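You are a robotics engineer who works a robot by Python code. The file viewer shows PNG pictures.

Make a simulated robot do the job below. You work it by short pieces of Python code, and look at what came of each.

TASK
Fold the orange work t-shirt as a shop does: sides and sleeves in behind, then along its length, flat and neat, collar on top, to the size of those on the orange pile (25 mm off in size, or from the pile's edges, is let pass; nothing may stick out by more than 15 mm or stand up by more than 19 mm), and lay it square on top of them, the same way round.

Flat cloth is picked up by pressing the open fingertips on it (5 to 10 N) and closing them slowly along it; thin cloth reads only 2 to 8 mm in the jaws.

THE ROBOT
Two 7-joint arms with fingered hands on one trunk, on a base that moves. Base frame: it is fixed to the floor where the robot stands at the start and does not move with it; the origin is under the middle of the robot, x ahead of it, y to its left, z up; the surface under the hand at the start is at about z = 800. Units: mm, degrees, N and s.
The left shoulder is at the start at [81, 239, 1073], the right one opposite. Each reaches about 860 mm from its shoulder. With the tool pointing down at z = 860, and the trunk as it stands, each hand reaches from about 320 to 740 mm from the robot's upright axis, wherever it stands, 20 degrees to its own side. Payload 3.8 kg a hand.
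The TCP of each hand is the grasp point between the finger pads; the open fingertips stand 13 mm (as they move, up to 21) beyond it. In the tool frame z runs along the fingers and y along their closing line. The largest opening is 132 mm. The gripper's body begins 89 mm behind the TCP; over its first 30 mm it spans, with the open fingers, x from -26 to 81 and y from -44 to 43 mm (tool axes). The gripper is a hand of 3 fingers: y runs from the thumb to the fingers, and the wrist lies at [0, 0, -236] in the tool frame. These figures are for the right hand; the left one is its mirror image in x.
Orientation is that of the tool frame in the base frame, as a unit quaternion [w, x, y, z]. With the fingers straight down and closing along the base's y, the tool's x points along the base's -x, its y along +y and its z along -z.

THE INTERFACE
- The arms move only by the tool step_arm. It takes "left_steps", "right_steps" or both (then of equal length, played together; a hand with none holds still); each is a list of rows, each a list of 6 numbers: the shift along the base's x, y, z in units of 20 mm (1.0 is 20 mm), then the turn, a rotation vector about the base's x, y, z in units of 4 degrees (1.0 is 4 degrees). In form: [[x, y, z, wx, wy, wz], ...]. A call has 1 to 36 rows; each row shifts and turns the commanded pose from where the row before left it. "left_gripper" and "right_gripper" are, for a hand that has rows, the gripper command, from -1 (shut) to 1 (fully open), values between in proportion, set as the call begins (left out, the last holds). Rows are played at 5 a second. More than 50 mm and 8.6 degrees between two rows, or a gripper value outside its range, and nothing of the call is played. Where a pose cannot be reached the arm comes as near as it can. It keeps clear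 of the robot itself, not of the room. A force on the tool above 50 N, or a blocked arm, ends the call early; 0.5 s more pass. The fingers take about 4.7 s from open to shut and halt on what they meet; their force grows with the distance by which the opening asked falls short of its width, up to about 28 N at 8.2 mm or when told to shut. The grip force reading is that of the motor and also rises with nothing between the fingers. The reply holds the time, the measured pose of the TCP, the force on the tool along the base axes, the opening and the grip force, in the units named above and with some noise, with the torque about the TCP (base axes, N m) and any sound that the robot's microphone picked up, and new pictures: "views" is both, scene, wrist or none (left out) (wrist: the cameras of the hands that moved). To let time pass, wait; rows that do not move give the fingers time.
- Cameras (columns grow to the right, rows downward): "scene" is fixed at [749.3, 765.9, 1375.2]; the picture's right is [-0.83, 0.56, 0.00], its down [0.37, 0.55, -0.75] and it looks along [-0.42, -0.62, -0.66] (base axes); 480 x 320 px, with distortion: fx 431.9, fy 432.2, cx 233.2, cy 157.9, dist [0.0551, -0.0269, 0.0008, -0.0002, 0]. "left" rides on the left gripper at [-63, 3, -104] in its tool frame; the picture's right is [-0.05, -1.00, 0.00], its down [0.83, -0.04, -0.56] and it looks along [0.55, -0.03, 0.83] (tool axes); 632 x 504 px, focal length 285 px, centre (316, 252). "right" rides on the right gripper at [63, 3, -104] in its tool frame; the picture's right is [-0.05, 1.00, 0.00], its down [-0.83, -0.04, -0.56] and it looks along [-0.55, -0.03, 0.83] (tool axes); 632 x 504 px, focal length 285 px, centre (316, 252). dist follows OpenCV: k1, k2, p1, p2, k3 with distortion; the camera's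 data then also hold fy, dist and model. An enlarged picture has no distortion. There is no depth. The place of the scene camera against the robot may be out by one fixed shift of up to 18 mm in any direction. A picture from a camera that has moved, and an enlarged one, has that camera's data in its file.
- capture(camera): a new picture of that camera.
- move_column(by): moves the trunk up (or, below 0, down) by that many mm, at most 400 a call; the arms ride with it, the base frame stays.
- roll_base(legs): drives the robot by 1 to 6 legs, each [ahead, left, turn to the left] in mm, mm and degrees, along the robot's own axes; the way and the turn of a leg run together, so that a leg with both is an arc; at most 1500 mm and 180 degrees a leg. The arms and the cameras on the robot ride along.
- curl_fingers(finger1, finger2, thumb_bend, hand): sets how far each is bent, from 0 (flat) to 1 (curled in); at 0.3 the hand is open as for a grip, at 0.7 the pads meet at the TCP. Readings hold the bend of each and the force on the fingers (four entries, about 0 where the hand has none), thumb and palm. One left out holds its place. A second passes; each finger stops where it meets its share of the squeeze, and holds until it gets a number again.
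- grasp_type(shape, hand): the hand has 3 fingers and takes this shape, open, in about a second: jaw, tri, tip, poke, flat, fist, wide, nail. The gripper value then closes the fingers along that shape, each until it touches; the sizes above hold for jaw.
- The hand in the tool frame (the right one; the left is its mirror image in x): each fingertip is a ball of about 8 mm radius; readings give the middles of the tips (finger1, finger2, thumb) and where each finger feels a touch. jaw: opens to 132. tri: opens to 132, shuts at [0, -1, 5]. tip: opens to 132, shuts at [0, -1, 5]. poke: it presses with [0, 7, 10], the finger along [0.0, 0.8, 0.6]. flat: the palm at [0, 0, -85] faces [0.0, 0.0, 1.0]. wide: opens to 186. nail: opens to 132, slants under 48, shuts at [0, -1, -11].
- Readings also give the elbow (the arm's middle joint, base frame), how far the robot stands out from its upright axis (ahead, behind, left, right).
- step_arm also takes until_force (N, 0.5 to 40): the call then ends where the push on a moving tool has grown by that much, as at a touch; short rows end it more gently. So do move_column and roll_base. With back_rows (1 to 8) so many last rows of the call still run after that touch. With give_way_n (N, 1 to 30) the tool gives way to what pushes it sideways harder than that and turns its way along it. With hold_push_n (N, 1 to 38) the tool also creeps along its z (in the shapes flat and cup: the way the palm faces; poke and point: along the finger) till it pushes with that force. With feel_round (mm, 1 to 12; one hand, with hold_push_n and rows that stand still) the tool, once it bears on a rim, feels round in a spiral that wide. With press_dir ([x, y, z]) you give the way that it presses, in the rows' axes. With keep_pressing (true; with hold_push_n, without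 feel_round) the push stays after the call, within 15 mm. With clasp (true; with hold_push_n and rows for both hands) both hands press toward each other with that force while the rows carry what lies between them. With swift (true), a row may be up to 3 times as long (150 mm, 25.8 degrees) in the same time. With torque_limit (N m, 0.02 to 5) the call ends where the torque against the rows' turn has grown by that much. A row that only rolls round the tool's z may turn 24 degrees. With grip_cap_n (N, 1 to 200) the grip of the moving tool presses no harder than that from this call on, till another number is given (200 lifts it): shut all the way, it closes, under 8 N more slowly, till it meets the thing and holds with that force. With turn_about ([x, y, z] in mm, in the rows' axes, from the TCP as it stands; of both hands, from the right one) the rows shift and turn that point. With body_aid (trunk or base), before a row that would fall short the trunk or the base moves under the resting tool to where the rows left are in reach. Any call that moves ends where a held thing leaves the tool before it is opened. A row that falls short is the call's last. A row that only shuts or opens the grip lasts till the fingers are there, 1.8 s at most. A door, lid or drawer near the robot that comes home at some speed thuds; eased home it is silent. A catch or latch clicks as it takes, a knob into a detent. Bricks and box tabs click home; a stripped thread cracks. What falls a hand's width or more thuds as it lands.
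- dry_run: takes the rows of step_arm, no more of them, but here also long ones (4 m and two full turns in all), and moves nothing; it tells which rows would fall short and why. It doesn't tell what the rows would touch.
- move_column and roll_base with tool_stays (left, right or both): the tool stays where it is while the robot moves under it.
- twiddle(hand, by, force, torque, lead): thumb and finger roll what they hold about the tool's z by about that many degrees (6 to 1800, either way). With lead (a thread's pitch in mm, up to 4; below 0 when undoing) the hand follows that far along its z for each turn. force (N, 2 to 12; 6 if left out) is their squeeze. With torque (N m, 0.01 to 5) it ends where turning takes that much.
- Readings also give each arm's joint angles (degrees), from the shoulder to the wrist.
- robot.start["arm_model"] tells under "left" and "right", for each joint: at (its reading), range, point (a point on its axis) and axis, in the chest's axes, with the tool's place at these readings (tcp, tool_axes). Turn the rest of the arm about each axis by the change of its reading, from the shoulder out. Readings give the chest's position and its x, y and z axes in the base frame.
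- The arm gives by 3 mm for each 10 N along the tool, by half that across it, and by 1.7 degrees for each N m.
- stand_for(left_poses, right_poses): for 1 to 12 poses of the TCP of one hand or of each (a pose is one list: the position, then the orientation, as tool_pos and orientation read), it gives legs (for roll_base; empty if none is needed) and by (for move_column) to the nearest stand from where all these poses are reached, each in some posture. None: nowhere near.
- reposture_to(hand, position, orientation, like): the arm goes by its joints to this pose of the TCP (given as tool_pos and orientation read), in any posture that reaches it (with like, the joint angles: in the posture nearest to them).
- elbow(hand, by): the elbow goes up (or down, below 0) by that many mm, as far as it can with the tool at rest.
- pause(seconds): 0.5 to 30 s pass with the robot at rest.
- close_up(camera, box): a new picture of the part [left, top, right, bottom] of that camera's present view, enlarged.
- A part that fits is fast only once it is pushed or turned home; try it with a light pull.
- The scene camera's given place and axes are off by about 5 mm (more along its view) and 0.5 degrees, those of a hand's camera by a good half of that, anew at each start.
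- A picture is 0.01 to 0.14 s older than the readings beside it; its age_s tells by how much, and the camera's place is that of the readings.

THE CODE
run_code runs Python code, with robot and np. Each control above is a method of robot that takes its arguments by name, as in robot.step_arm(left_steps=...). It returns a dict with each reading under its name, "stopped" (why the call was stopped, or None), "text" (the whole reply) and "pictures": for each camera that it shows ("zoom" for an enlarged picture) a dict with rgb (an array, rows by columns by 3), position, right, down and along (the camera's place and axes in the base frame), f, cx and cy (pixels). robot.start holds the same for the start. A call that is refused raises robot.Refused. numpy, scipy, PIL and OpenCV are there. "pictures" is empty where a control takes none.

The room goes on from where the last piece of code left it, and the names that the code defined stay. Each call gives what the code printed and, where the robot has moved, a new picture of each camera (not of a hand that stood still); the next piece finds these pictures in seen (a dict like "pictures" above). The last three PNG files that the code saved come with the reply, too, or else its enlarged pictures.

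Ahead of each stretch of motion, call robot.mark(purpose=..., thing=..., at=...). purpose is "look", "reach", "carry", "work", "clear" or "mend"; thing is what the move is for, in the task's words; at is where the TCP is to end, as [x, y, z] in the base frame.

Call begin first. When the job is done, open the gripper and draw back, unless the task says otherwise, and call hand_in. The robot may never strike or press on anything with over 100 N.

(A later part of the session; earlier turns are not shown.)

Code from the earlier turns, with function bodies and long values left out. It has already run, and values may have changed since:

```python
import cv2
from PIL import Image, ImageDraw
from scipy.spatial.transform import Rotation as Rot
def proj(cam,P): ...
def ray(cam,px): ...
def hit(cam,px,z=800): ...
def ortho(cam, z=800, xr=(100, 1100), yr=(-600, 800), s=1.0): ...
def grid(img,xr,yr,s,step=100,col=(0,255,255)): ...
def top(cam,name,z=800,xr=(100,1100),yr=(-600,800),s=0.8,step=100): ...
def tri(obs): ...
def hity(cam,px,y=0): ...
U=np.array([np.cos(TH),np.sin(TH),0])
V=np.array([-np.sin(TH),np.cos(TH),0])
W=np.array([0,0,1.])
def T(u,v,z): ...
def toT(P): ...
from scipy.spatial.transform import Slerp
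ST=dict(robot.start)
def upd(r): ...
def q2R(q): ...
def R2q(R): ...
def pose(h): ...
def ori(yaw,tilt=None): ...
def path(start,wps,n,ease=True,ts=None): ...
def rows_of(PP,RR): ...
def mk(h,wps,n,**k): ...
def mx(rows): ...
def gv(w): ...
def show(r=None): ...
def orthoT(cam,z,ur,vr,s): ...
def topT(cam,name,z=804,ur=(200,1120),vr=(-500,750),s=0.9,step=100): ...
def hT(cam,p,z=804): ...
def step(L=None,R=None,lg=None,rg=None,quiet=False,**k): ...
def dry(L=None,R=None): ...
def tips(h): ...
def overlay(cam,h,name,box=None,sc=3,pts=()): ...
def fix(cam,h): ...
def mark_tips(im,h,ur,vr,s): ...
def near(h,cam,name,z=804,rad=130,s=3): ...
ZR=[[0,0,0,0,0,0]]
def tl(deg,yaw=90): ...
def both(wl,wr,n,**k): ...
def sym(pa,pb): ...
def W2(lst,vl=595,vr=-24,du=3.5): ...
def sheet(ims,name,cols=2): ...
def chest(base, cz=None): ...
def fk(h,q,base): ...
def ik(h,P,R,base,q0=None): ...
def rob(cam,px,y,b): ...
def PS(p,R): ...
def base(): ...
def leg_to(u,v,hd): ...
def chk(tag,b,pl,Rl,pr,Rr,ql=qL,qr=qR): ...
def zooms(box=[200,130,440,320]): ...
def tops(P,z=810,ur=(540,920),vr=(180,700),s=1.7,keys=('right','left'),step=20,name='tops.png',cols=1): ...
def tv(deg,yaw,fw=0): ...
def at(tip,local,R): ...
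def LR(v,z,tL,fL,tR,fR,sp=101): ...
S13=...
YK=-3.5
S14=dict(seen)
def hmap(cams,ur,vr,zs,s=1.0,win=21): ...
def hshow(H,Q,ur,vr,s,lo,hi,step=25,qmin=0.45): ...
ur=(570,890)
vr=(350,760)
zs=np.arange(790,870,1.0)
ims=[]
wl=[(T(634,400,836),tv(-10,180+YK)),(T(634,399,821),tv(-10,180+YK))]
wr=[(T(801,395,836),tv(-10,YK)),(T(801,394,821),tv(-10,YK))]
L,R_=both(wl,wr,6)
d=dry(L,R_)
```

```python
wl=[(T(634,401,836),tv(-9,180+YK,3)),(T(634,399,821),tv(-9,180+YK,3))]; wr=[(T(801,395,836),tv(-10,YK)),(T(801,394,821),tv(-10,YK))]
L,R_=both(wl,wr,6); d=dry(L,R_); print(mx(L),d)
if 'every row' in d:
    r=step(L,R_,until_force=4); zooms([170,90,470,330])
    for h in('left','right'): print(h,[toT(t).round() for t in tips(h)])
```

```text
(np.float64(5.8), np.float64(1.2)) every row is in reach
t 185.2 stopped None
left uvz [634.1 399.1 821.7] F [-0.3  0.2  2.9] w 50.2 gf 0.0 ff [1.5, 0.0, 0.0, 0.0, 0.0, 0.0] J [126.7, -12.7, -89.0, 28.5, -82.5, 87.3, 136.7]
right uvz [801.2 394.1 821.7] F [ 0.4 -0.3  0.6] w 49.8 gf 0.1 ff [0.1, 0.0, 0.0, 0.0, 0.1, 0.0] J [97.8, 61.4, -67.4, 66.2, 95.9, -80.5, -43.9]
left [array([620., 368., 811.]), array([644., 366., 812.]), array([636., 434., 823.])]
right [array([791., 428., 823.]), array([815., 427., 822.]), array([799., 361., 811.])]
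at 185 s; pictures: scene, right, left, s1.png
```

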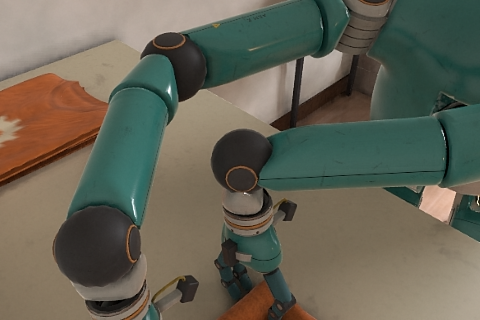

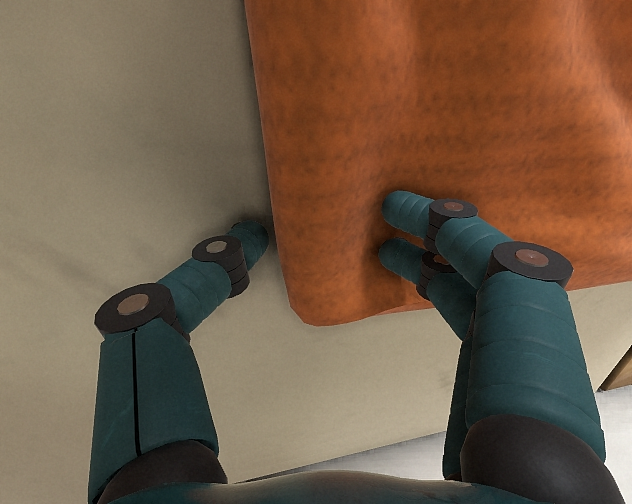

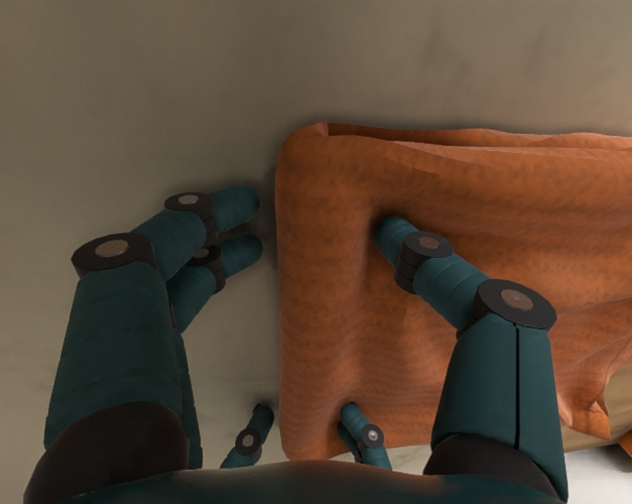

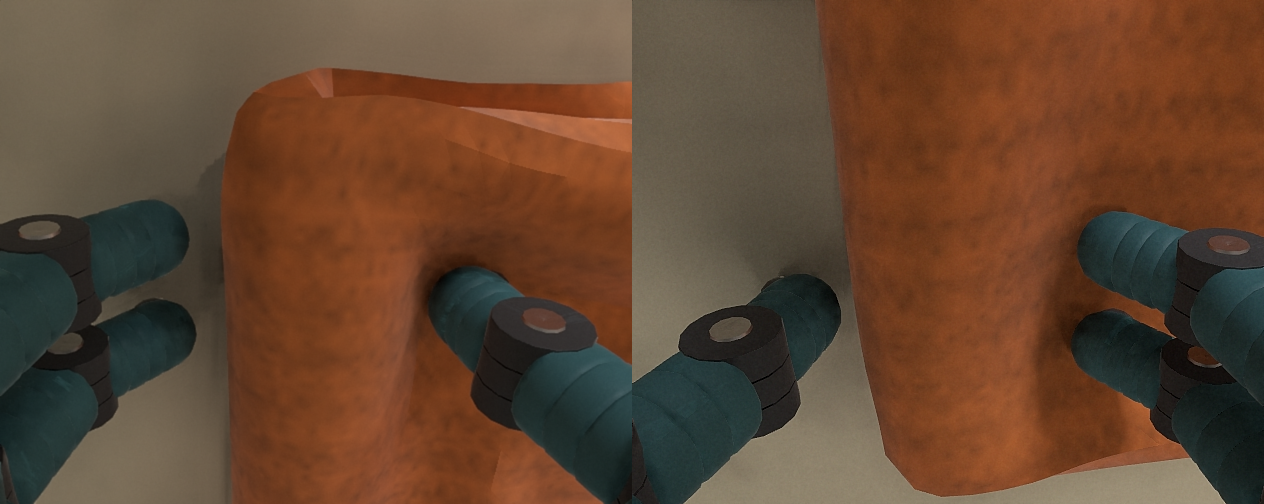

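```python
robot.mark(purpose='work',thing='folded t-shirt: take its folded end',at=[float(x) for x in T(634,420,832)])
mv=[[*map(float,(V*2.75+W*0.3)/20),0,0,0]]*4
r=step(mv+ZR,mv+ZR,lg=28,rg=28); zooms([170,90,470,330])
for h in('left','right'): print(h,[toT(t).round() for t in tips(h)])
```

```text
t 186.6 stopped None
left uvz [634.1 409.6 822.9] F [-0.1 -0.9  2.3] w 18.5 gf 2.9 ff [0.0, 0.0, 0.0, 0.0, 0.1, 0.0] J [126.4, -8.9, -89.1, 34.7, -82.6, 86.9, 139.1]
right uvz [800.8 404.6 823. ] F [-0.  -0.7  1.6] w 17.4 gf 3.0 ff [0.1, 0.0, 0.0, 0.0, 0.1, 0.1] J [98.4, 60.1, -67.4, 65.6, 95.4, -80.8, -43.1]
left [array([622., 397., 817.]), array([645., 396., 818.]), array([635., 423., 823.])]
right [array([790., 420., 822.]), array([814., 419., 821.]), array([800., 394., 819.])]
at 187 s; pictures: scene, right, left, s1.png
```

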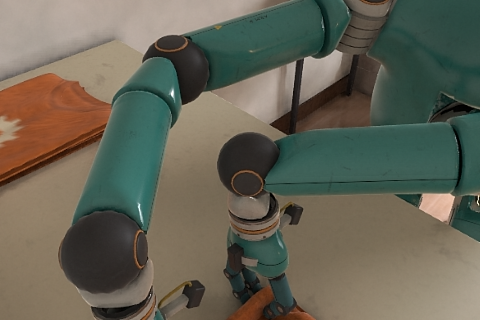

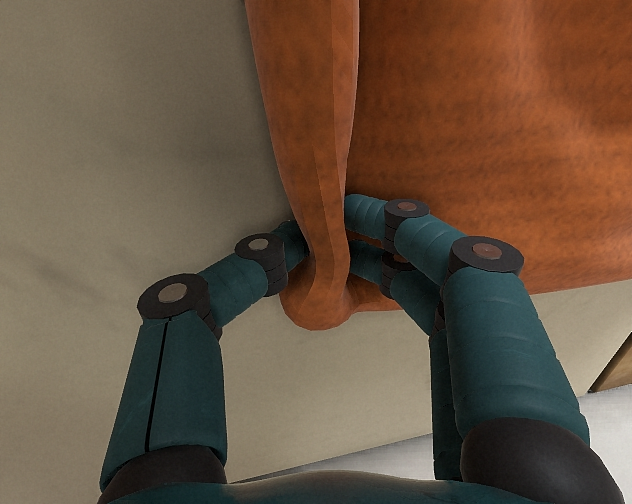

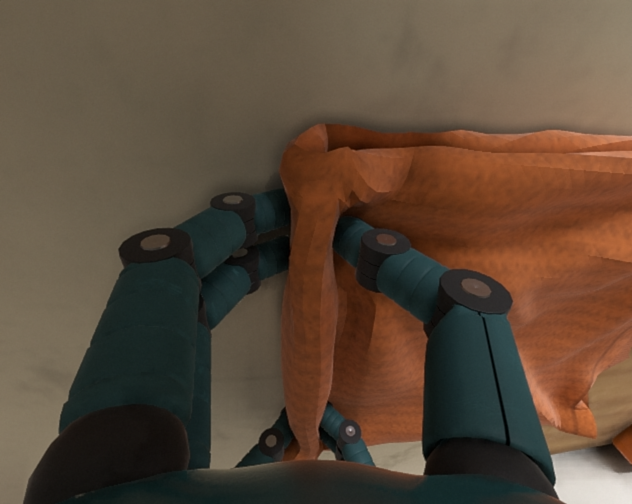

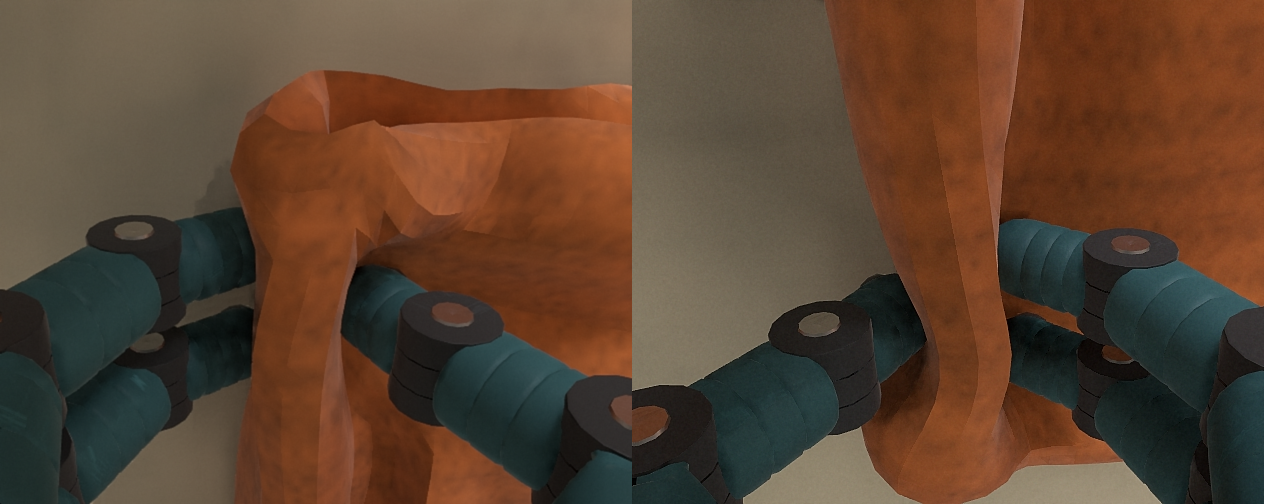

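```python
r=step(ZR*5,ZR*5,lg=0,rg=0); print(ST['left_fingertips'],ST['right_fingertips'])
robot.mark(purpose='carry',thing='folded t-shirt to the orange pile',at=[float(x) for x in T(835,-135,865)])
pl,Rl=pose('left'); pr,Rr=pose('right')
L,R_=both([(pl+T(1,22,90),tv(-4,180+YK,3))],[(pr+T(1,22,90),tv(-4,YK))],8); d=dry(L,R_); print(d)
if 'every row' in d:
    r=step(L,R_); zooms([120,40,560,390]); print(ST['left_fingertips'],ST['right_fingertips'])
```

```text
t 188.2 stopped None
left uvz [634.  410.  822.8] F [0.1 0.1 1.9] w 13.0 gf 28.0 ff [0.1, 0.0, 0.0, 0.0, 0.0, 0.0] J [126.4, -8.9, -89.2, 34.7, -82.6, 86.9, 139.0]
right uvz [800.8 406.  824.4] F [-0.   0.9  3.4] w 12.2 gf 28.3 ff [0.1, 0.0, 0.0, 0.0, 0.1, 0.0] J [98.5, 60.1, -67.3, 65.6, 95.5, -80.8, -43.1]
[[-12.8, 11.6, 4.5], [12.3, 9.7, 3.5], [0.4, -11.4, 2.0]] [[11.4, 11.1, 4.1], [-11.5, 12.0, 4.6], [0.1, -8.1, 1.1]]
every row is in reach
t 190.8 stopped None
left uvz [635.2 432.1 913. ] F [ 0.1  0.1 -0.2] w 12.8 gf 28.3 ff [0.0, 0.1, 0.0, 0.1, 0.0, 0.0] J [132.6, 4.7, -83.4, 50.4, -78.8, 89.5, 143.1]
right uvz [802.  427.  913.1] F [-0.1 -0.2 -0.6] w 12.0 gf 27.5 ff [0.0, 0.0, 0.0, 0.0, 0.0, 0.1] J [110.7, 56.1, -69.5, 60.4, 94.7, -93.3, -40.3]
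[[-12.8, 11.6, 4.5], [12.3, 9.7, 3.5], [0.4, -11.4, 2.0]] [[11.4, 11.1, 4.1], [-11.5, 12.0, 4.6], [0.1, -8.1, 1.1]]
at 191 s; pictures: scene, right, left, s1.png
```

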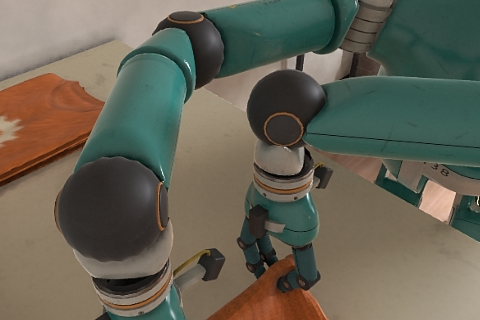

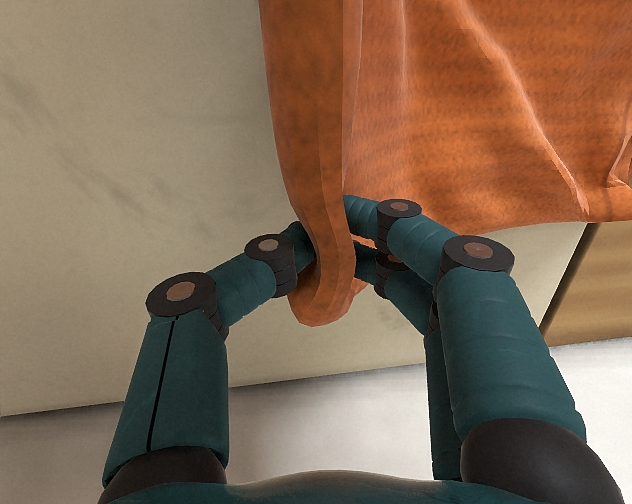

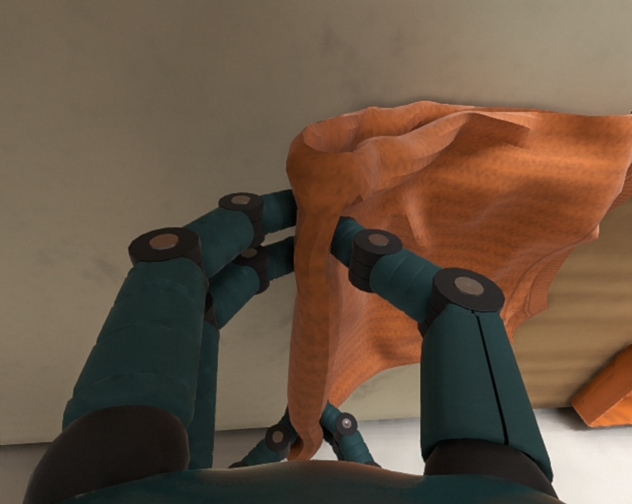

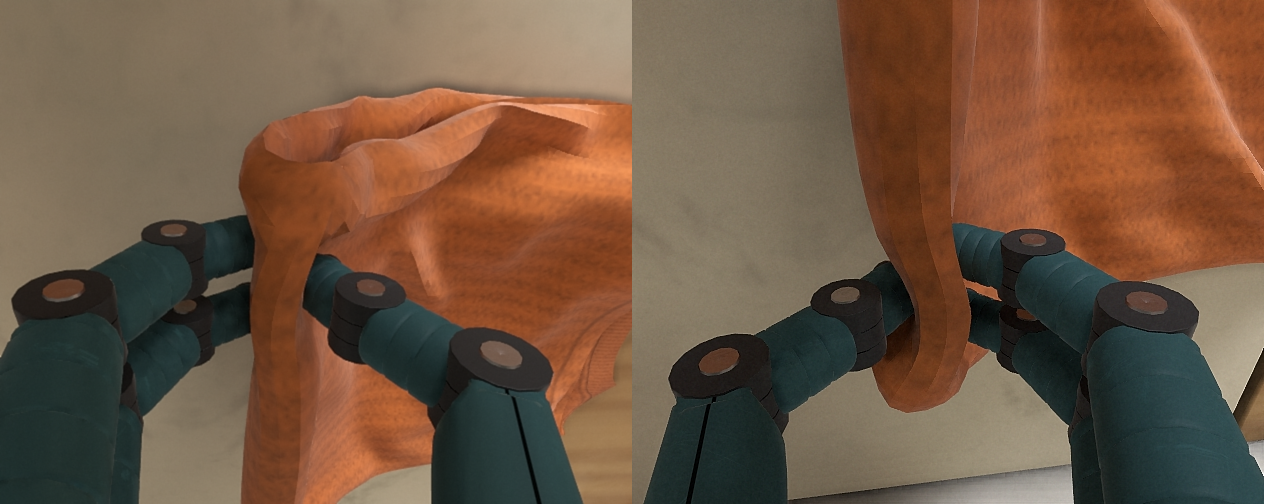

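```python
VP=-217; HS=83.5
def PL(u,z,tL,tR,vp=None,duL=0):
    vp=VP if vp is None else vp
    return (T(u+duL,vp+HS,z),tl(tL,90)),(T(u,vp-HS,z),tl(tR,-90))
def moved(ps,b_from,b_to):
    R=Rot.from_euler('z',b_to[2]-b_from[2],degrees=True)
    return (T(b_to[0],b_to[1],0)+R.apply(ps[0]-T(b_from[0],b_from[1],0)),R*ps[1])
qa=[130,40,-75,80,-80,90,100]; qb=[125,65,-70,85,95,-100,0]
for b in [(10,100,-22),(-20,110,-22)]:
    for u,z,t in [(450,1200,35),(520,1100,30),(640,1000,25)]:
        a,c=PL(u,z,t,t); chk(f'u{u}',b,*a,*c,qa,qb)
for b in [(120,55,-17),(120,80,-20)]:
    for u,z,tL,tR in [(640,1000,25,25),(835,880,24,30),(865,890,34,40)]:
        a,c=PL(u,z,tL,tR); chk(f'u{u}',b,*a,*c,qa,qb)
```

```text
u450 (10, 100, -22) 
  L 0.0 [157.  29. -78.  75. -86. 109.  97.] [ 376.  148. 1313.] 
  R 0.0 [133.  79. -59.  96.  99. -93.  31.] [ 104. -428. 1224.]
u520 (10, 100, -22) 
  L 0.0 [145.  33. -81.  79. -90. 100.  96.] [ 429.  161. 1259.] 
  R 0.0 [124.  71. -64.  91.  93. -85.  29.] [ 153. -420. 1189.]
u640 (10, 100, -22) 
  L 0.0 [133.  32. -86.  61. -95.  88.  79.] [ 459.  153. 1191.] 
  R 0.0 [120.  49. -70.  59.  88. -78.  16.] [ 253. -350. 1149.]
u450 (-20, 110, -22) 
  L 0.0 [156.  28. -79.  69. -88. 108.  92.] [ 348.  151. 1307.] 
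  R 0.0 [133.  75. -60.  90.  97. -92.  27.] [  94. -410. 1223.]
u520 (-20, 110, -22) 
  L 0.0 [144.  32. -82.  71. -92.  98.  90.] [ 398.  161. 1253.] 
  R 0.0 [124.  67. -64.  83.  91. -84.  25.] [ 144. -398. 1188.]
u640 (-20, 110, -22) 
  L 0.0 [133.  27. -87.  48. -94.  86.  71.] [ 419.  138. 1182.] 
  R 0.0 [122.  41. -71.  42.  89. -77.   6.] [ 248. -303. 1150.]
u640 (120, 55, -17) 
  L 0.0 [136.  35. -82.  89. -93.  93.  99.] [ 561.  165. 1211.] 
  R 0.0 [115.  73. -67. 102.  88. -81.  40.] [ 298. -467. 1156.]
u835 (120, 55, -17) 
  L 0.0 [122.  22. -89.  39. -97.  74.  63.] [ 562.  107. 1112.] 
  R 0.0 [110.  41. -73.  49.  81. -61.  17.] [ 422. -349. 1084.]
u865 (120, 55, -17) 
  L 0.0 [ 122.   23.  -93.   42. -104.   68.   69.] [ 564.  112. 1115.] 
  R 0.0 [108.  41. -70.  51.  74. -52.  20.] [ 419. -354. 1072.]
u640 (120, 80, -20) 
  L 0.0 [136.  35. -83.  86. -93.  93. 100.] [ 566.  164. 1210.] 
  R 0.0 [115.  71. -67.  97.  88. -80.  35.] [ 285. -444. 1154.]
u835 (120, 80, -20) 
  L 0.0 [122.  22. -89.  36. -97.  74.  63.] [ 564.  109. 1110.] 
  R 0.0 [112.  34. -73.  37.  85. -61.   8.] [ 418. -306. 1083.]
u865 (120, 80, -20) 
  L 0.0 [ 122.   23.  -94.   40. -104.   69.   70.] [ 567.  114. 1113.] 
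  R 0.0 [110.  35. -70.  39.  79. -51.  10.] [ 414. -313. 1072.]
at 191 s; pictures: none, as the robot has not moved
```

```python
B1=(-95,95,-19); Bn=base()
a,c=PL(398,1192,24,24); a=moved(a,B1,Bn); c=moved(c,B1,Bn)
print(toT(a[0]).round(),toT(c[0]).round())
pl,Rl=pose('left'); pr,Rr=pose('right')
def blend(f,z,cen):
    # rigid blend of the pair between now and the travel pose
    c0=(pl+pr)/2; d0=(pr-pl)/2; d1=(c[0]-a[0])/2
    an0=np.arctan2(d0[1],d0[0]); an1=np.arctan2(d1[1],d1[0]); an=an0+f*(an1-an0); d=HS*np.array([np.cos(an),np.sin(an),0])
    m=T(cen[0],cen[1],z)
    return (m-d,Slerp([0,1],Rot.concatenate([Rl,a[1]]))(f)),(m+d,Slerp([0,1],Rot.concatenate([Rr,c[1]]))(f))
ce=toT((a[0]+c[0])/2)
w=[blend(0.0,1000,(720,470)),blend(0.06,1090,(712,505)),blend(0.25,1165,(690,520)),blend(0.62,1190,((690+ce[0])/2,(520+ce[1])/2)),(a,c)]
L,R_=both([x for x,y in w],[y for x,y in w],30,ts=[0,1,2,3,4.1,5.3]); d=dry(L,R_); print(mx(L),mx(R_),d)
if 'every row' in d:
    r=step(L,R_); print(toT(ST['right_elbow']).round(),toT(moved((np.array(ST['right_elbow']),Rl),base(),B1)[0]).round(),ST['stands out'])
```

```text
[ 642.  573. 1192.] [ 740.  437. 1192.]
(np.float64(21.8), np.float64(4.0)) (np.float64(20.8), np.float64(4.1)) every row is in reach
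t 197.5 stopped None
left uvz [ 642.8  573.1 1191.2] F [ 0.5 -0.6 -0.2] w 12.2 gf 28.1 ff [0.0, 0.0, 0.0, 0.1, 0.0, 0.0] J [152.9, 25.4, -77.5, 55.3, -83.3, 107.3, 80.5]
right uvz [ 740.   437.4 1191.1] F [-0.1  0.7 -0.6] w 11.3 gf 27.7 ff [0.1, 0.0, 0.1, 0.0, 0.0, 0.1] J [135.2, 67.8, -63.6, 76.4, 97.7, -101.6, 23.9]
[ 530.  175. 1238.] [  75. -392. 1238.] [640.0, 280.0, 300.0, 480.0]
at 198 s; pictures: scene, right, left
```

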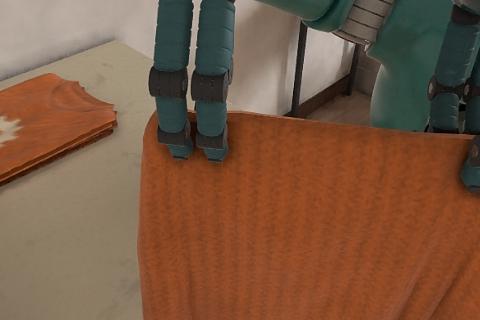

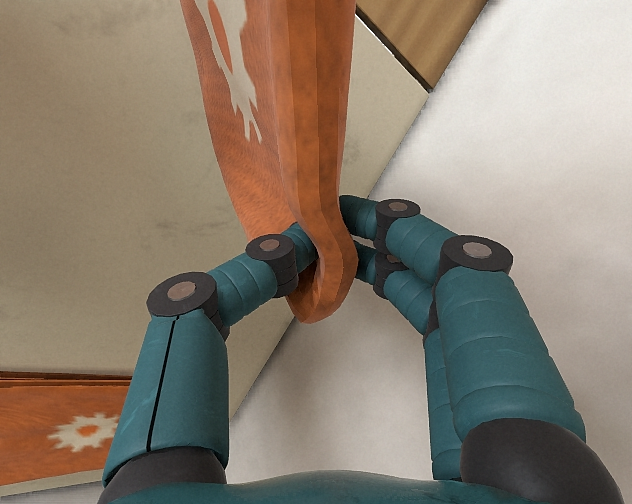

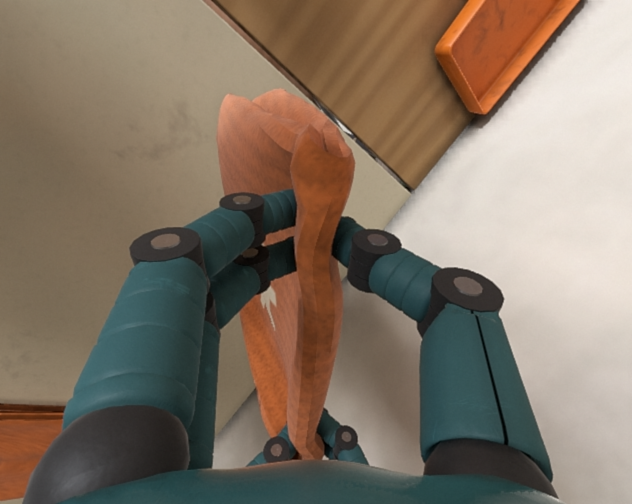

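```python
print(base(),ST['left_width'],ST['right_width'])
robot.mark(purpose='carry',thing='folded t-shirt to the orange pile',at=[float(x) for x in T(398,-133,1192)])
r=robot.roll_base(legs=[leg_to(-95,96,-19)]); show(r); print(base(),'elbow',toT(ST['right_elbow']).round(),ST['stands out'])
```

```text
(np.float64(108.6), np.float64(471.9), 16.6) 12.2 11.3
t 202.1 stopped None
left uvz [ 404.3 -130.8 1190.5] F [ 0.  -0.8  0. ] w 11.5 gf 28.1 ff [0.1, 0.0, 0.0, 0.1, 0.1, 0.1] J [152.9, 25.4, -77.5, 55.4, -83.3, 107.3, 80.7]
right uvz [ 404.6 -297.6 1190.8] F [-0.2  0.6 -0.9] w 11.1 gf 27.8 ff [0.0, 0.1, 0.0, 0.0, 0.0, 0.0] J [135.2, 67.7, -63.6, 76.3, 97.8, -101.6, 23.8]
(np.float64(-91.5), np.float64(95.5), -19.0) elbow [  80. -389. 1238.] [640.0, 280.0, 300.0, 480.0]
at 202 s; pictures: scene, right, left
```

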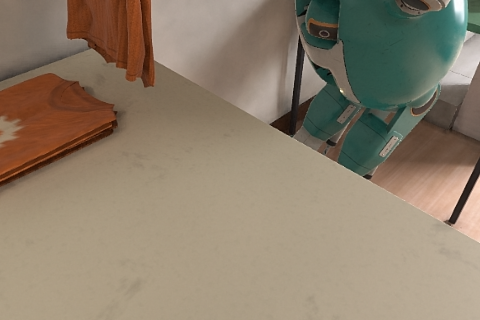

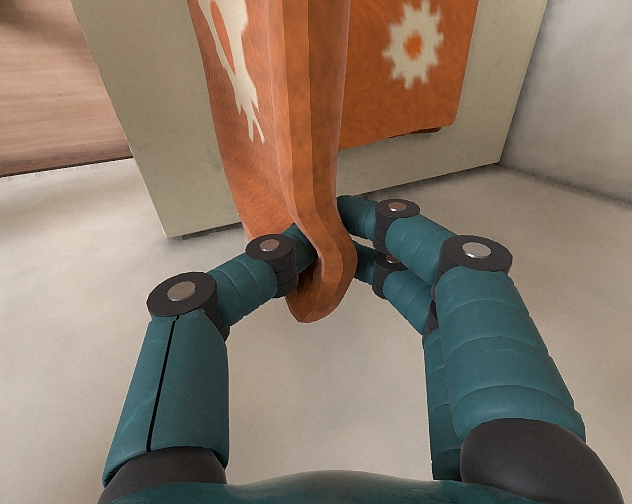

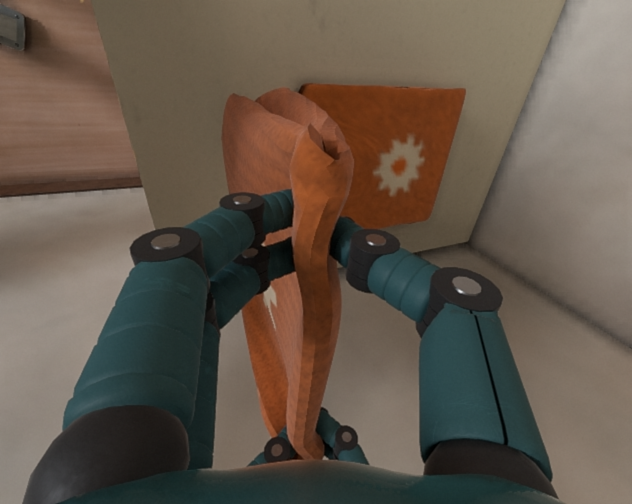

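```python
S15=dict(seen)
ur=(280,920); vr=(-520,-20)
ims=[np.array(grid(orthoT(fix(S15[k],k),838,ur,vr,1.3),ur,vr,1.3,20)) for k in('left','right')]
sheet(ims,'tops.png')
z=robot.close_up(camera='scene',box=[30,0,210,120])['pictures']['zoom']; ZH=z
Image.fromarray(z['rgb']).resize((960,640),Image.BICUBIC).save('s1.png')
print('wall/table edge',hT(fix(S15['right'],'right'),(167,238),801),hT(fix(S15['right'],'right'),(499,162),801))
print('pile L cam',[hT(S15['left'],p,836) for p in[(466,89),(429,219),(301,86)]],'R cam',[hT(fix(S15['right'],'right'),p,836) for p in[(455,123),(345,149)]])
```

```text
wall/table edge [ 286. -471.  801.] [1071. -471.  801.]
pile L cam [array([868., -96., 836.]), array([ 874., -370.,  836.]), array([535., -99., 836.])] R cam [array([ 854., -350.,  836.]), array([ 607., -364.,  836.])]
at 204 s; pictures: tops.png, s1.png
```

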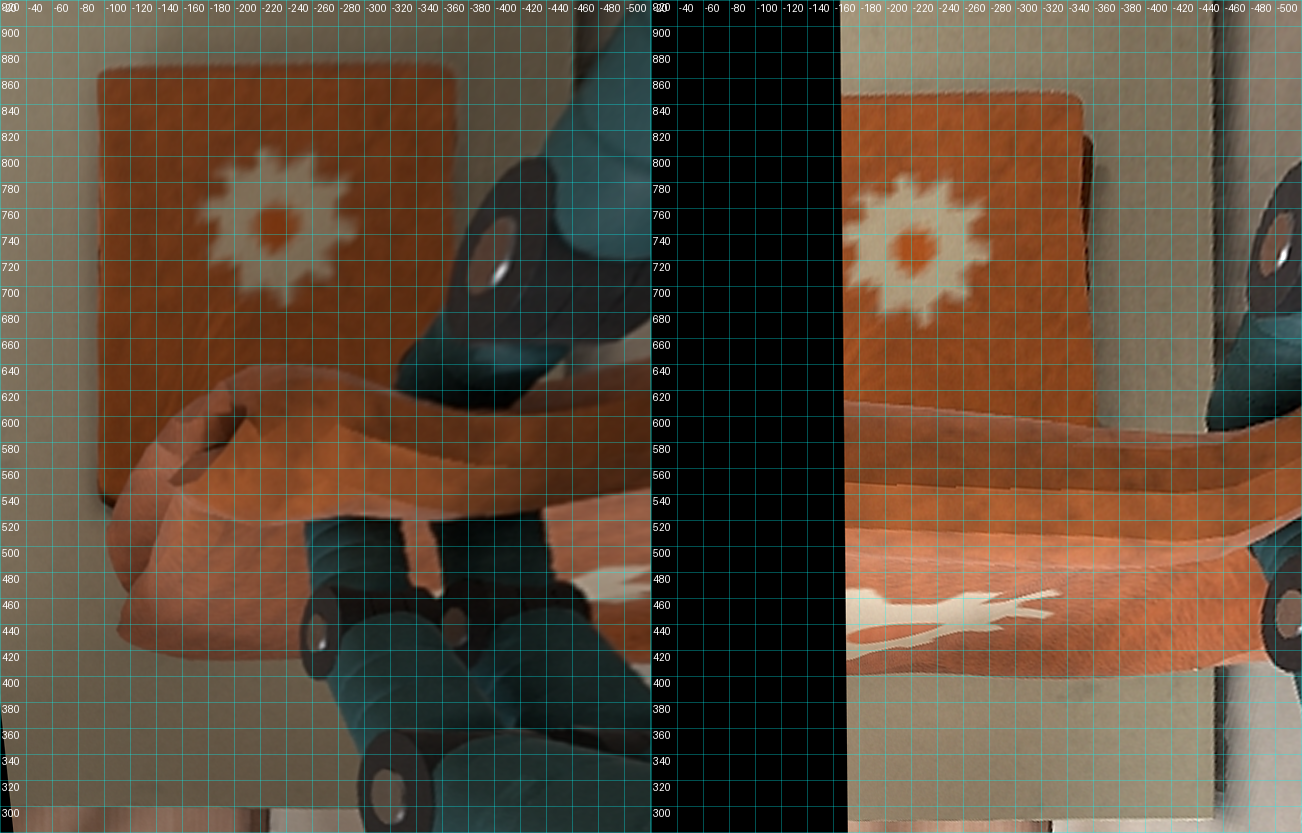

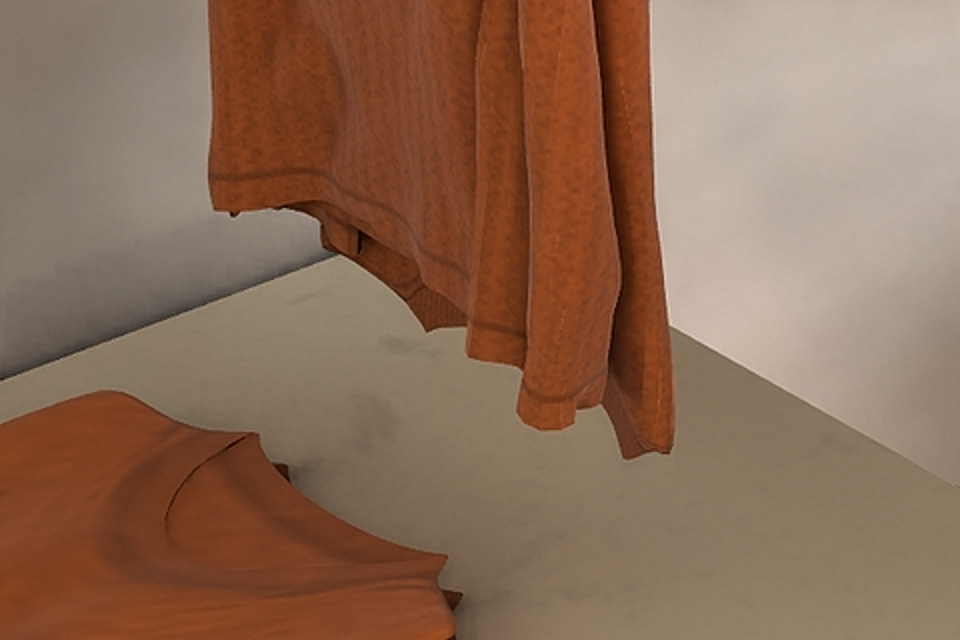

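```python
def hv(cam,px,v):
    d=ray(cam,px); return toT(cam['position']+d*(v-cam['position']@V)/(d@V)).round()
def hu(cam,px,u):
    d=ray(cam,px); return toT(cam['position']+d*(u-cam['position']@U)/(d@U)).round()
for n,p,v in [('left shoulder',(335,226),-100),('left collar tip',(313,229),-155),('right collar tip',(214,166),-295),('hem left',(272,214),-105),('hem right',(107,105),-350),('right shoulder',(162,124),-350)]:
    print(n,hv(ZH,p,v))
print('pile shoulder L',hT(ZH,(222,297),838),'pile shoulder R',hT(ZH,(57,196),838))
VP=-217
w=[PL(408,1150,21,21),PL(428,1122,18,18)]
L,R_=both([a for a,b in w],[b for a,b in w],8); d=dry(L,R_); print(mx(L),d)
chk('low',base(),*w[-1][0],*w[-1][1],ST['left_joint angles'],ST['right_joint angles'])
```

```text
left shoulder [ 415. -100.  864.]
left collar tip [ 402. -155.  832.]
right collar tip [ 410. -295.  843.]
hem left [ 468. -105.  896.]
hem right [ 472. -350.  906.]
right shoulder [ 425. -350.  871.]
pile shoulder L [ 521. -115.  838.] pile shoulder R [ 537. -356.  838.]
(np.float64(11.2), np.float64(1.0)) every row is in reach
low (np.float64(-91.5), np.float64(95.5), -19.0) 
  L 0.0 [146.  28. -78.  59. -82. 103.  82.] [ 310.  148. 1257.] 
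  R 0.0 [130.  65. -66.  75.  97. -99.  23.] [ 104. -389. 1211.]
at 204 s; pictures: scene
```

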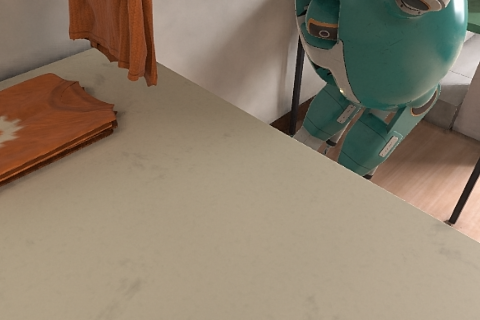

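```python
zs=robot.close_up(camera='scene',box=[55,10,175,90])['pictures']['zoom']
zl=robot.close_up(camera='left',box=[205,70,375,205])['pictures']['zoom']
sheet([cv2.resize(zs['rgb'],(756,504),interpolation=cv2.INTER_CUBIC),zl['rgb']],'s1.png'); ZS,ZL=zs,zl
```

```text
at 204 s; pictures: s1.png
```

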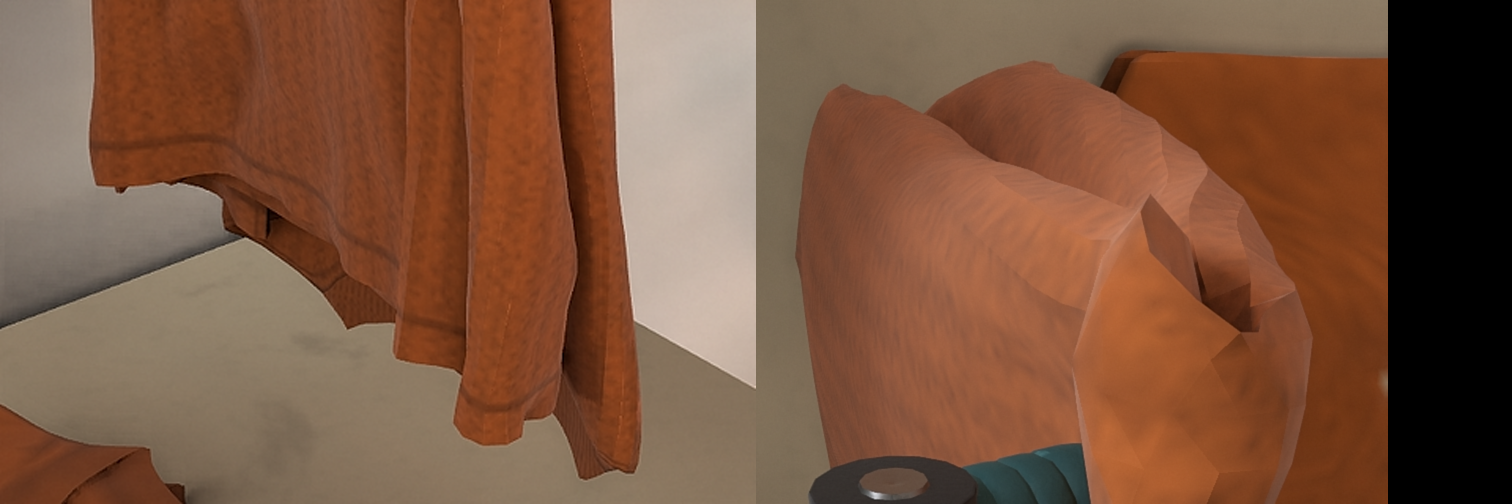

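```python
for n,a,b in [('left shoulder',(636,471),(84,85)),('collar tip',(585,478),(41,258)),('hem left',(490,444),(280,62))]:
    p,e=tri([(ZS,np.array(a)/1.575),(ZL,b)]); print(n,toT(p).round(),e)
```

```text
left shoulder [ 420. -103.  866.] [6.0, 6.0]
collar tip [ 402. -165.  828.] [6.5, 6.5]
hem left [478. -93. 906.] [3.6, 3.6]
at 204 s; pictures: none, as the robot has not moved
```

```python
VP=-217
w=[PL(401,1153,21,21),PL(413,1126,18,18),PL(432,1101,15,15)]
L,R_=both([a for a,b in w],[b for a,b in w],10); d=dry(L,R_); print(mx(L),d)
if 'every row' in d:
    r=step(L,R_); print('elbow',toT(ST['right_elbow']).round())
    z=robot.close_up(camera='scene',box=[0,0,210,140])['pictures']['zoom']
    Image.fromarray(z['rgb']).resize((960,640),Image.BICUBIC).save('s1.png')
```

```text
(np.float64(13.0), np.float64(1.3)) every row is in reach
t 206.6 stopped None
left uvz [ 430.8 -134.5 1101. ] F [-0.  -0.7 -0.2] w 11.5 gf 28.0 ff [0.0, 0.0, 0.1, 0.1, 0.0, 0.0] J [142.8, 26.8, -77.7, 57.9, -82.0, 102.0, 81.1]
right uvz [ 431.  -301.2 1100.9] F [-0.1  0.4 -0.4] w 10.9 gf 28.5 ff [0.0, 0.1, 0.1, 0.1, 0.0, 0.0] J [127.2, 62.9, -65.9, 72.9, 96.4, -99.7, 22.1]
elbow [ 110. -384. 1203.]
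at 207 s; pictures: scene, right, left, s1.png
```

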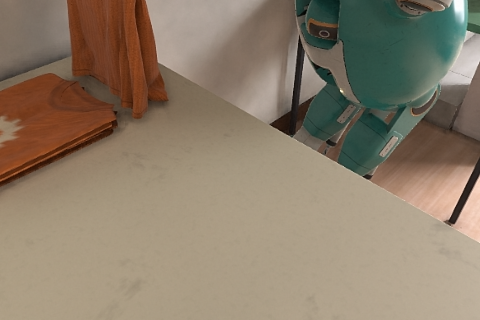

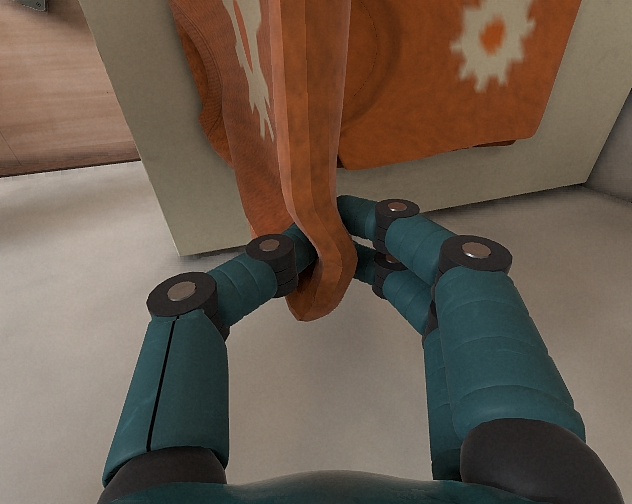

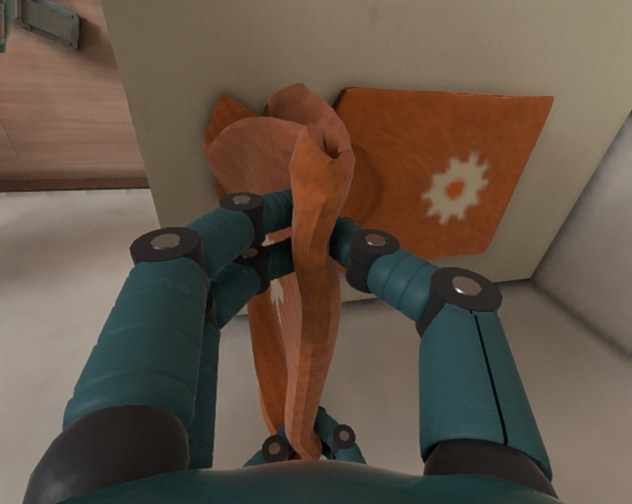

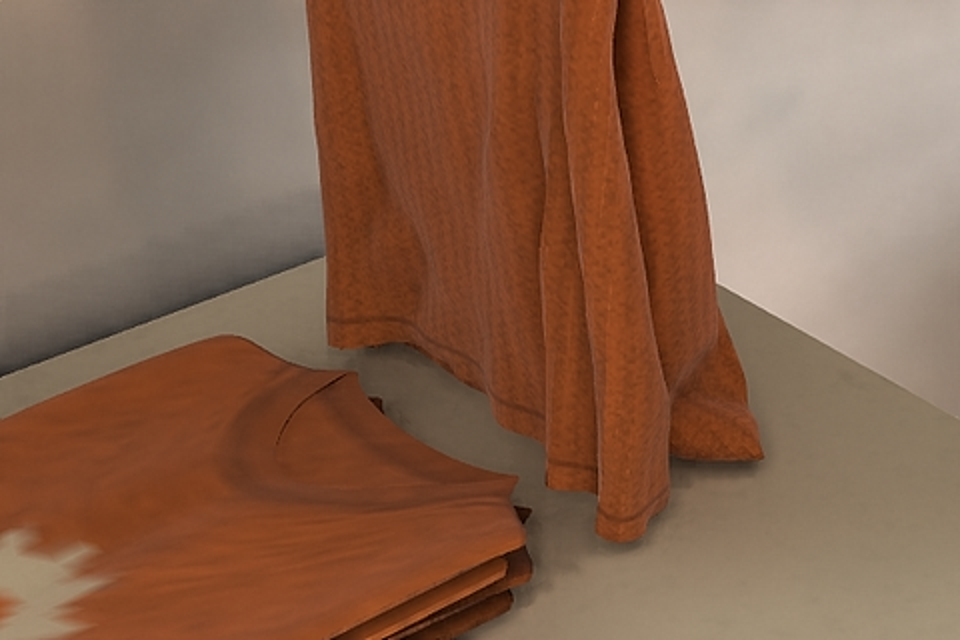

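```python
b=base()
r=robot.roll_base(legs=[leg_to(b[0]+190,b[1],b[2])],until_force=6); show(r); print(base(),'elbow',toT(ST['right_elbow']).round())
z=robot.close_up(camera='scene',box=[0,20,210,200])['pictures']['zoom']
Image.fromarray(z['rgb']).resize((960,640),Image.BICUBIC).save('s1.png')
```

```text
t 214.5 stopped None
left uvz [ 622.6 -133.3 1101.1] F [-0.2 -0.7 -0.2] w 11.5 gf 27.9 ff [0.1, 0.0, 0.0, 0.0, 0.1, 0.1] J [142.8, 26.7, -77.7, 57.8, -82.0, 102.0, 81.1]
right uvz [ 623.2 -299.5 1100.8] F [-0.3  0.6 -0.6] w 10.9 gf 28.1 ff [0.0, 0.0, 0.1, 0.0, 0.0, 0.0] J [127.3, 62.7, -66.1, 72.7, 96.2, -100.1, 22.0]
(np.float64(98.7), np.float64(97.2), -18.6) elbow [ 304. -382. 1203.]
at 215 s; pictures: scene, right, left, s1.png
```

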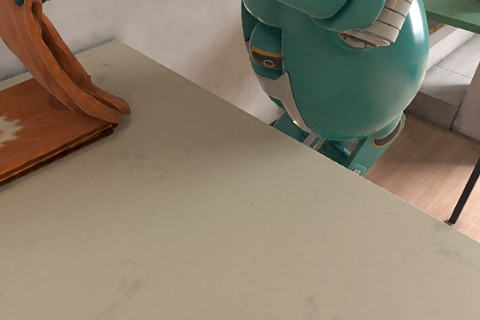

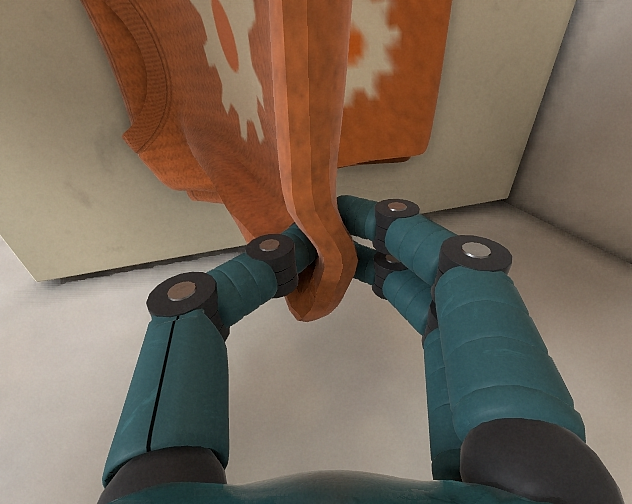

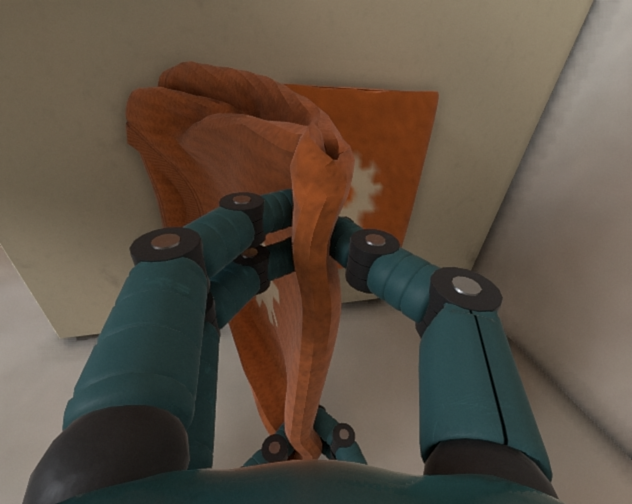

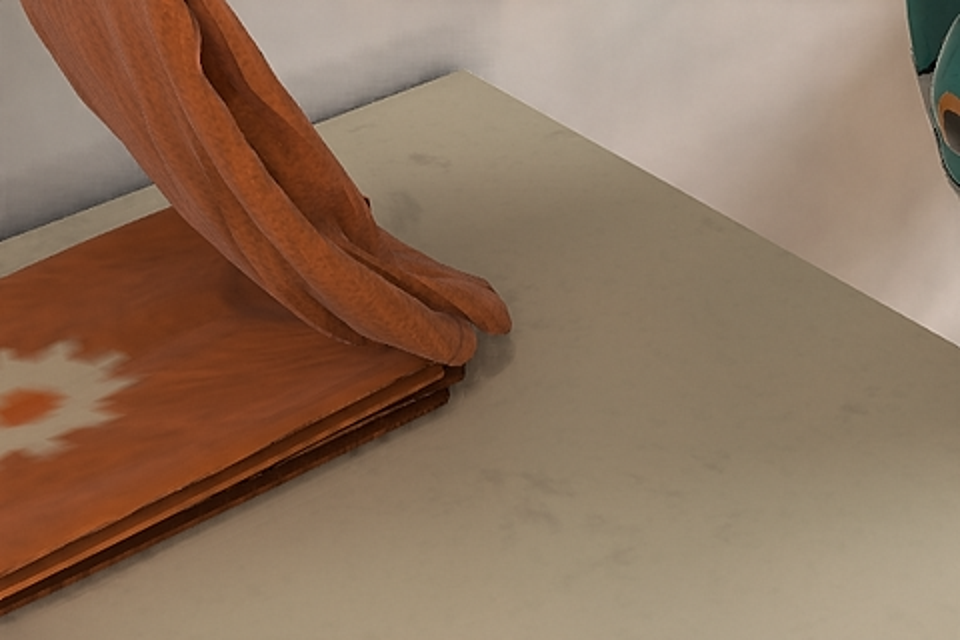

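```python
S16=dict(seen)
ur=(420,900); vr=(-420,-20)
def pt(P,z,keys=('left','right'),name='tops.png',s=1.7):
    sheet([np.array(grid(orthoT(fix(P[k],k),z,ur,vr,s),ur,vr,s,20)) for k in keys],name)
pt(S16,848)
zs=robot.close_up(camera='scene',box=[20,60,150,150])['pictures']['zoom']
zl=robot.close_up(camera='left',box=[110,40,350,230])['pictures']['zoom']
sheet([cv2.resize(zs['rgb'],(756,504),interpolation=cv2.INTER_CUBIC),zl['rgb']],'s1.png'); ZS,ZL=zs,zl
```

```text
at 218 s; pictures: tops.png, s1.png
```

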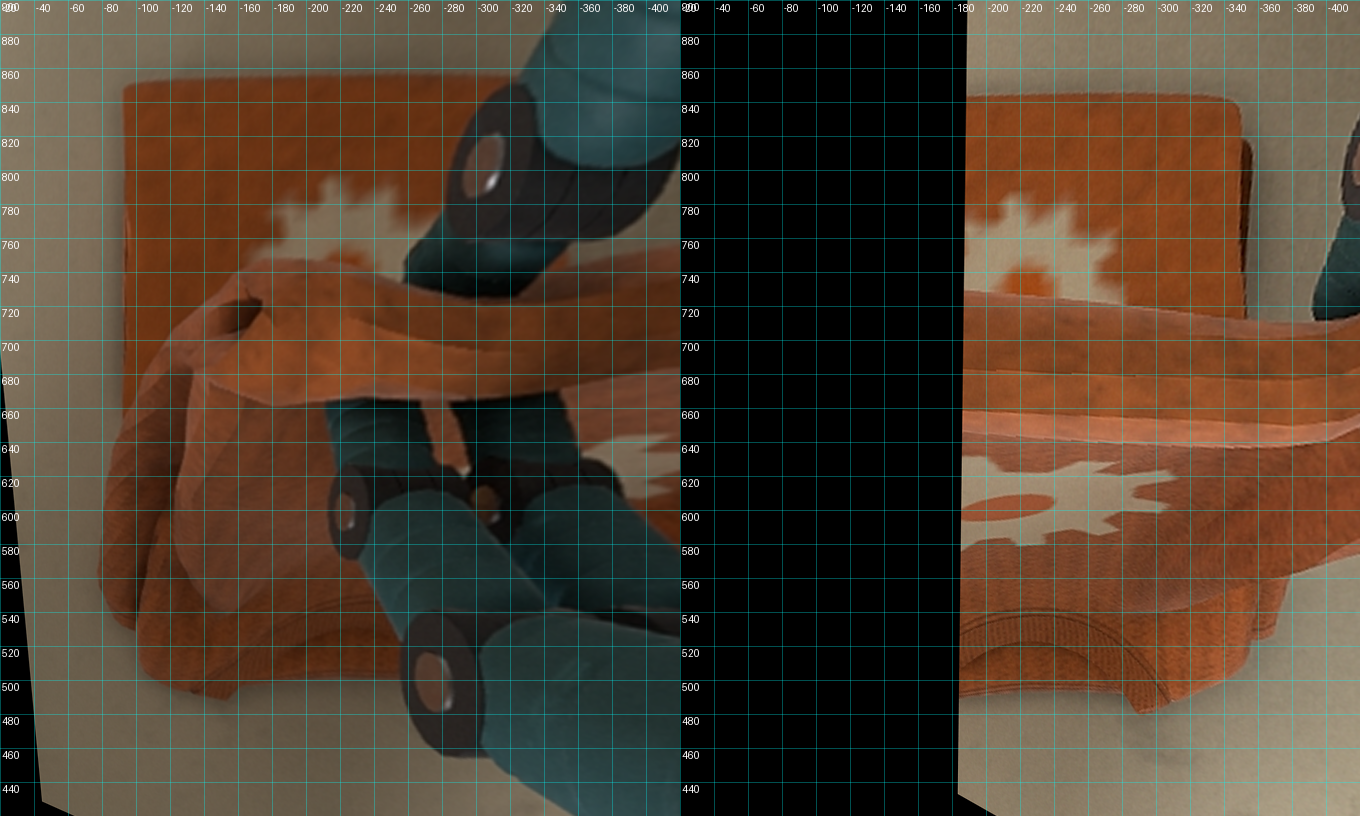

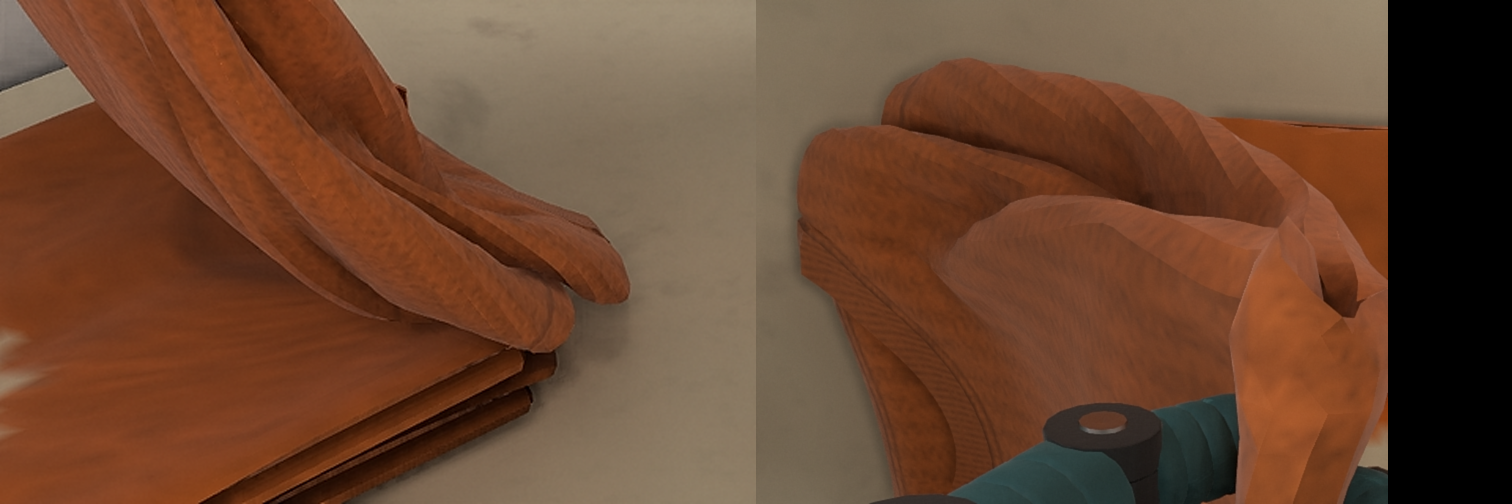

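```python
VP=-216.5
w=[PL(680,1043,18,18),PL(724,993,22,22),PL(766,943,26,26),PL(800,900,30,30)]
L,R_=both([a for a,b in w],[b for a,b in w],18); d=dry(L,R_); print(mx(L),d)
if 'every row' in d:
    r=step(L,R_,views='both'); print('elbow',toT(ST['right_elbow']).round()); S17=r['pictures']; pt(S17,855)
    z=robot.close_up(camera='scene',box=[0,50,165,200])['pictures']['zoom']
    Image.fromarray(z['rgb']).resize((960,640),Image.BICUBIC).save('s1.png')
```

```text
(np.float64(19.0), np.float64(1.1)) every row is in reach
t 221.6 stopped None
left uvz [ 800.6 -132.6  900.4] F [-0.5 -1.9  0.3] w 11.5 gf 27.5 ff [0.1, 0.0, 0.0, 0.0, 0.0, 0.0] J [123.3, 19.8, -90.1, 41.4, -102.0, 73.7, 70.7]
right uvz [ 800.  -299.7  899.4] F [-0.2  1.4 -0.3] w 10.9 gf 27.8 ff [0.0, 0.0, 0.0, 0.1, 0.0, 0.0] J [110.0, 41.0, -68.6, 45.1, 81.7, -63.6, 10.1]
elbow [ 384. -318. 1090.]
at 223 s; pictures: scene, right, left, tops.png, s1.png
```

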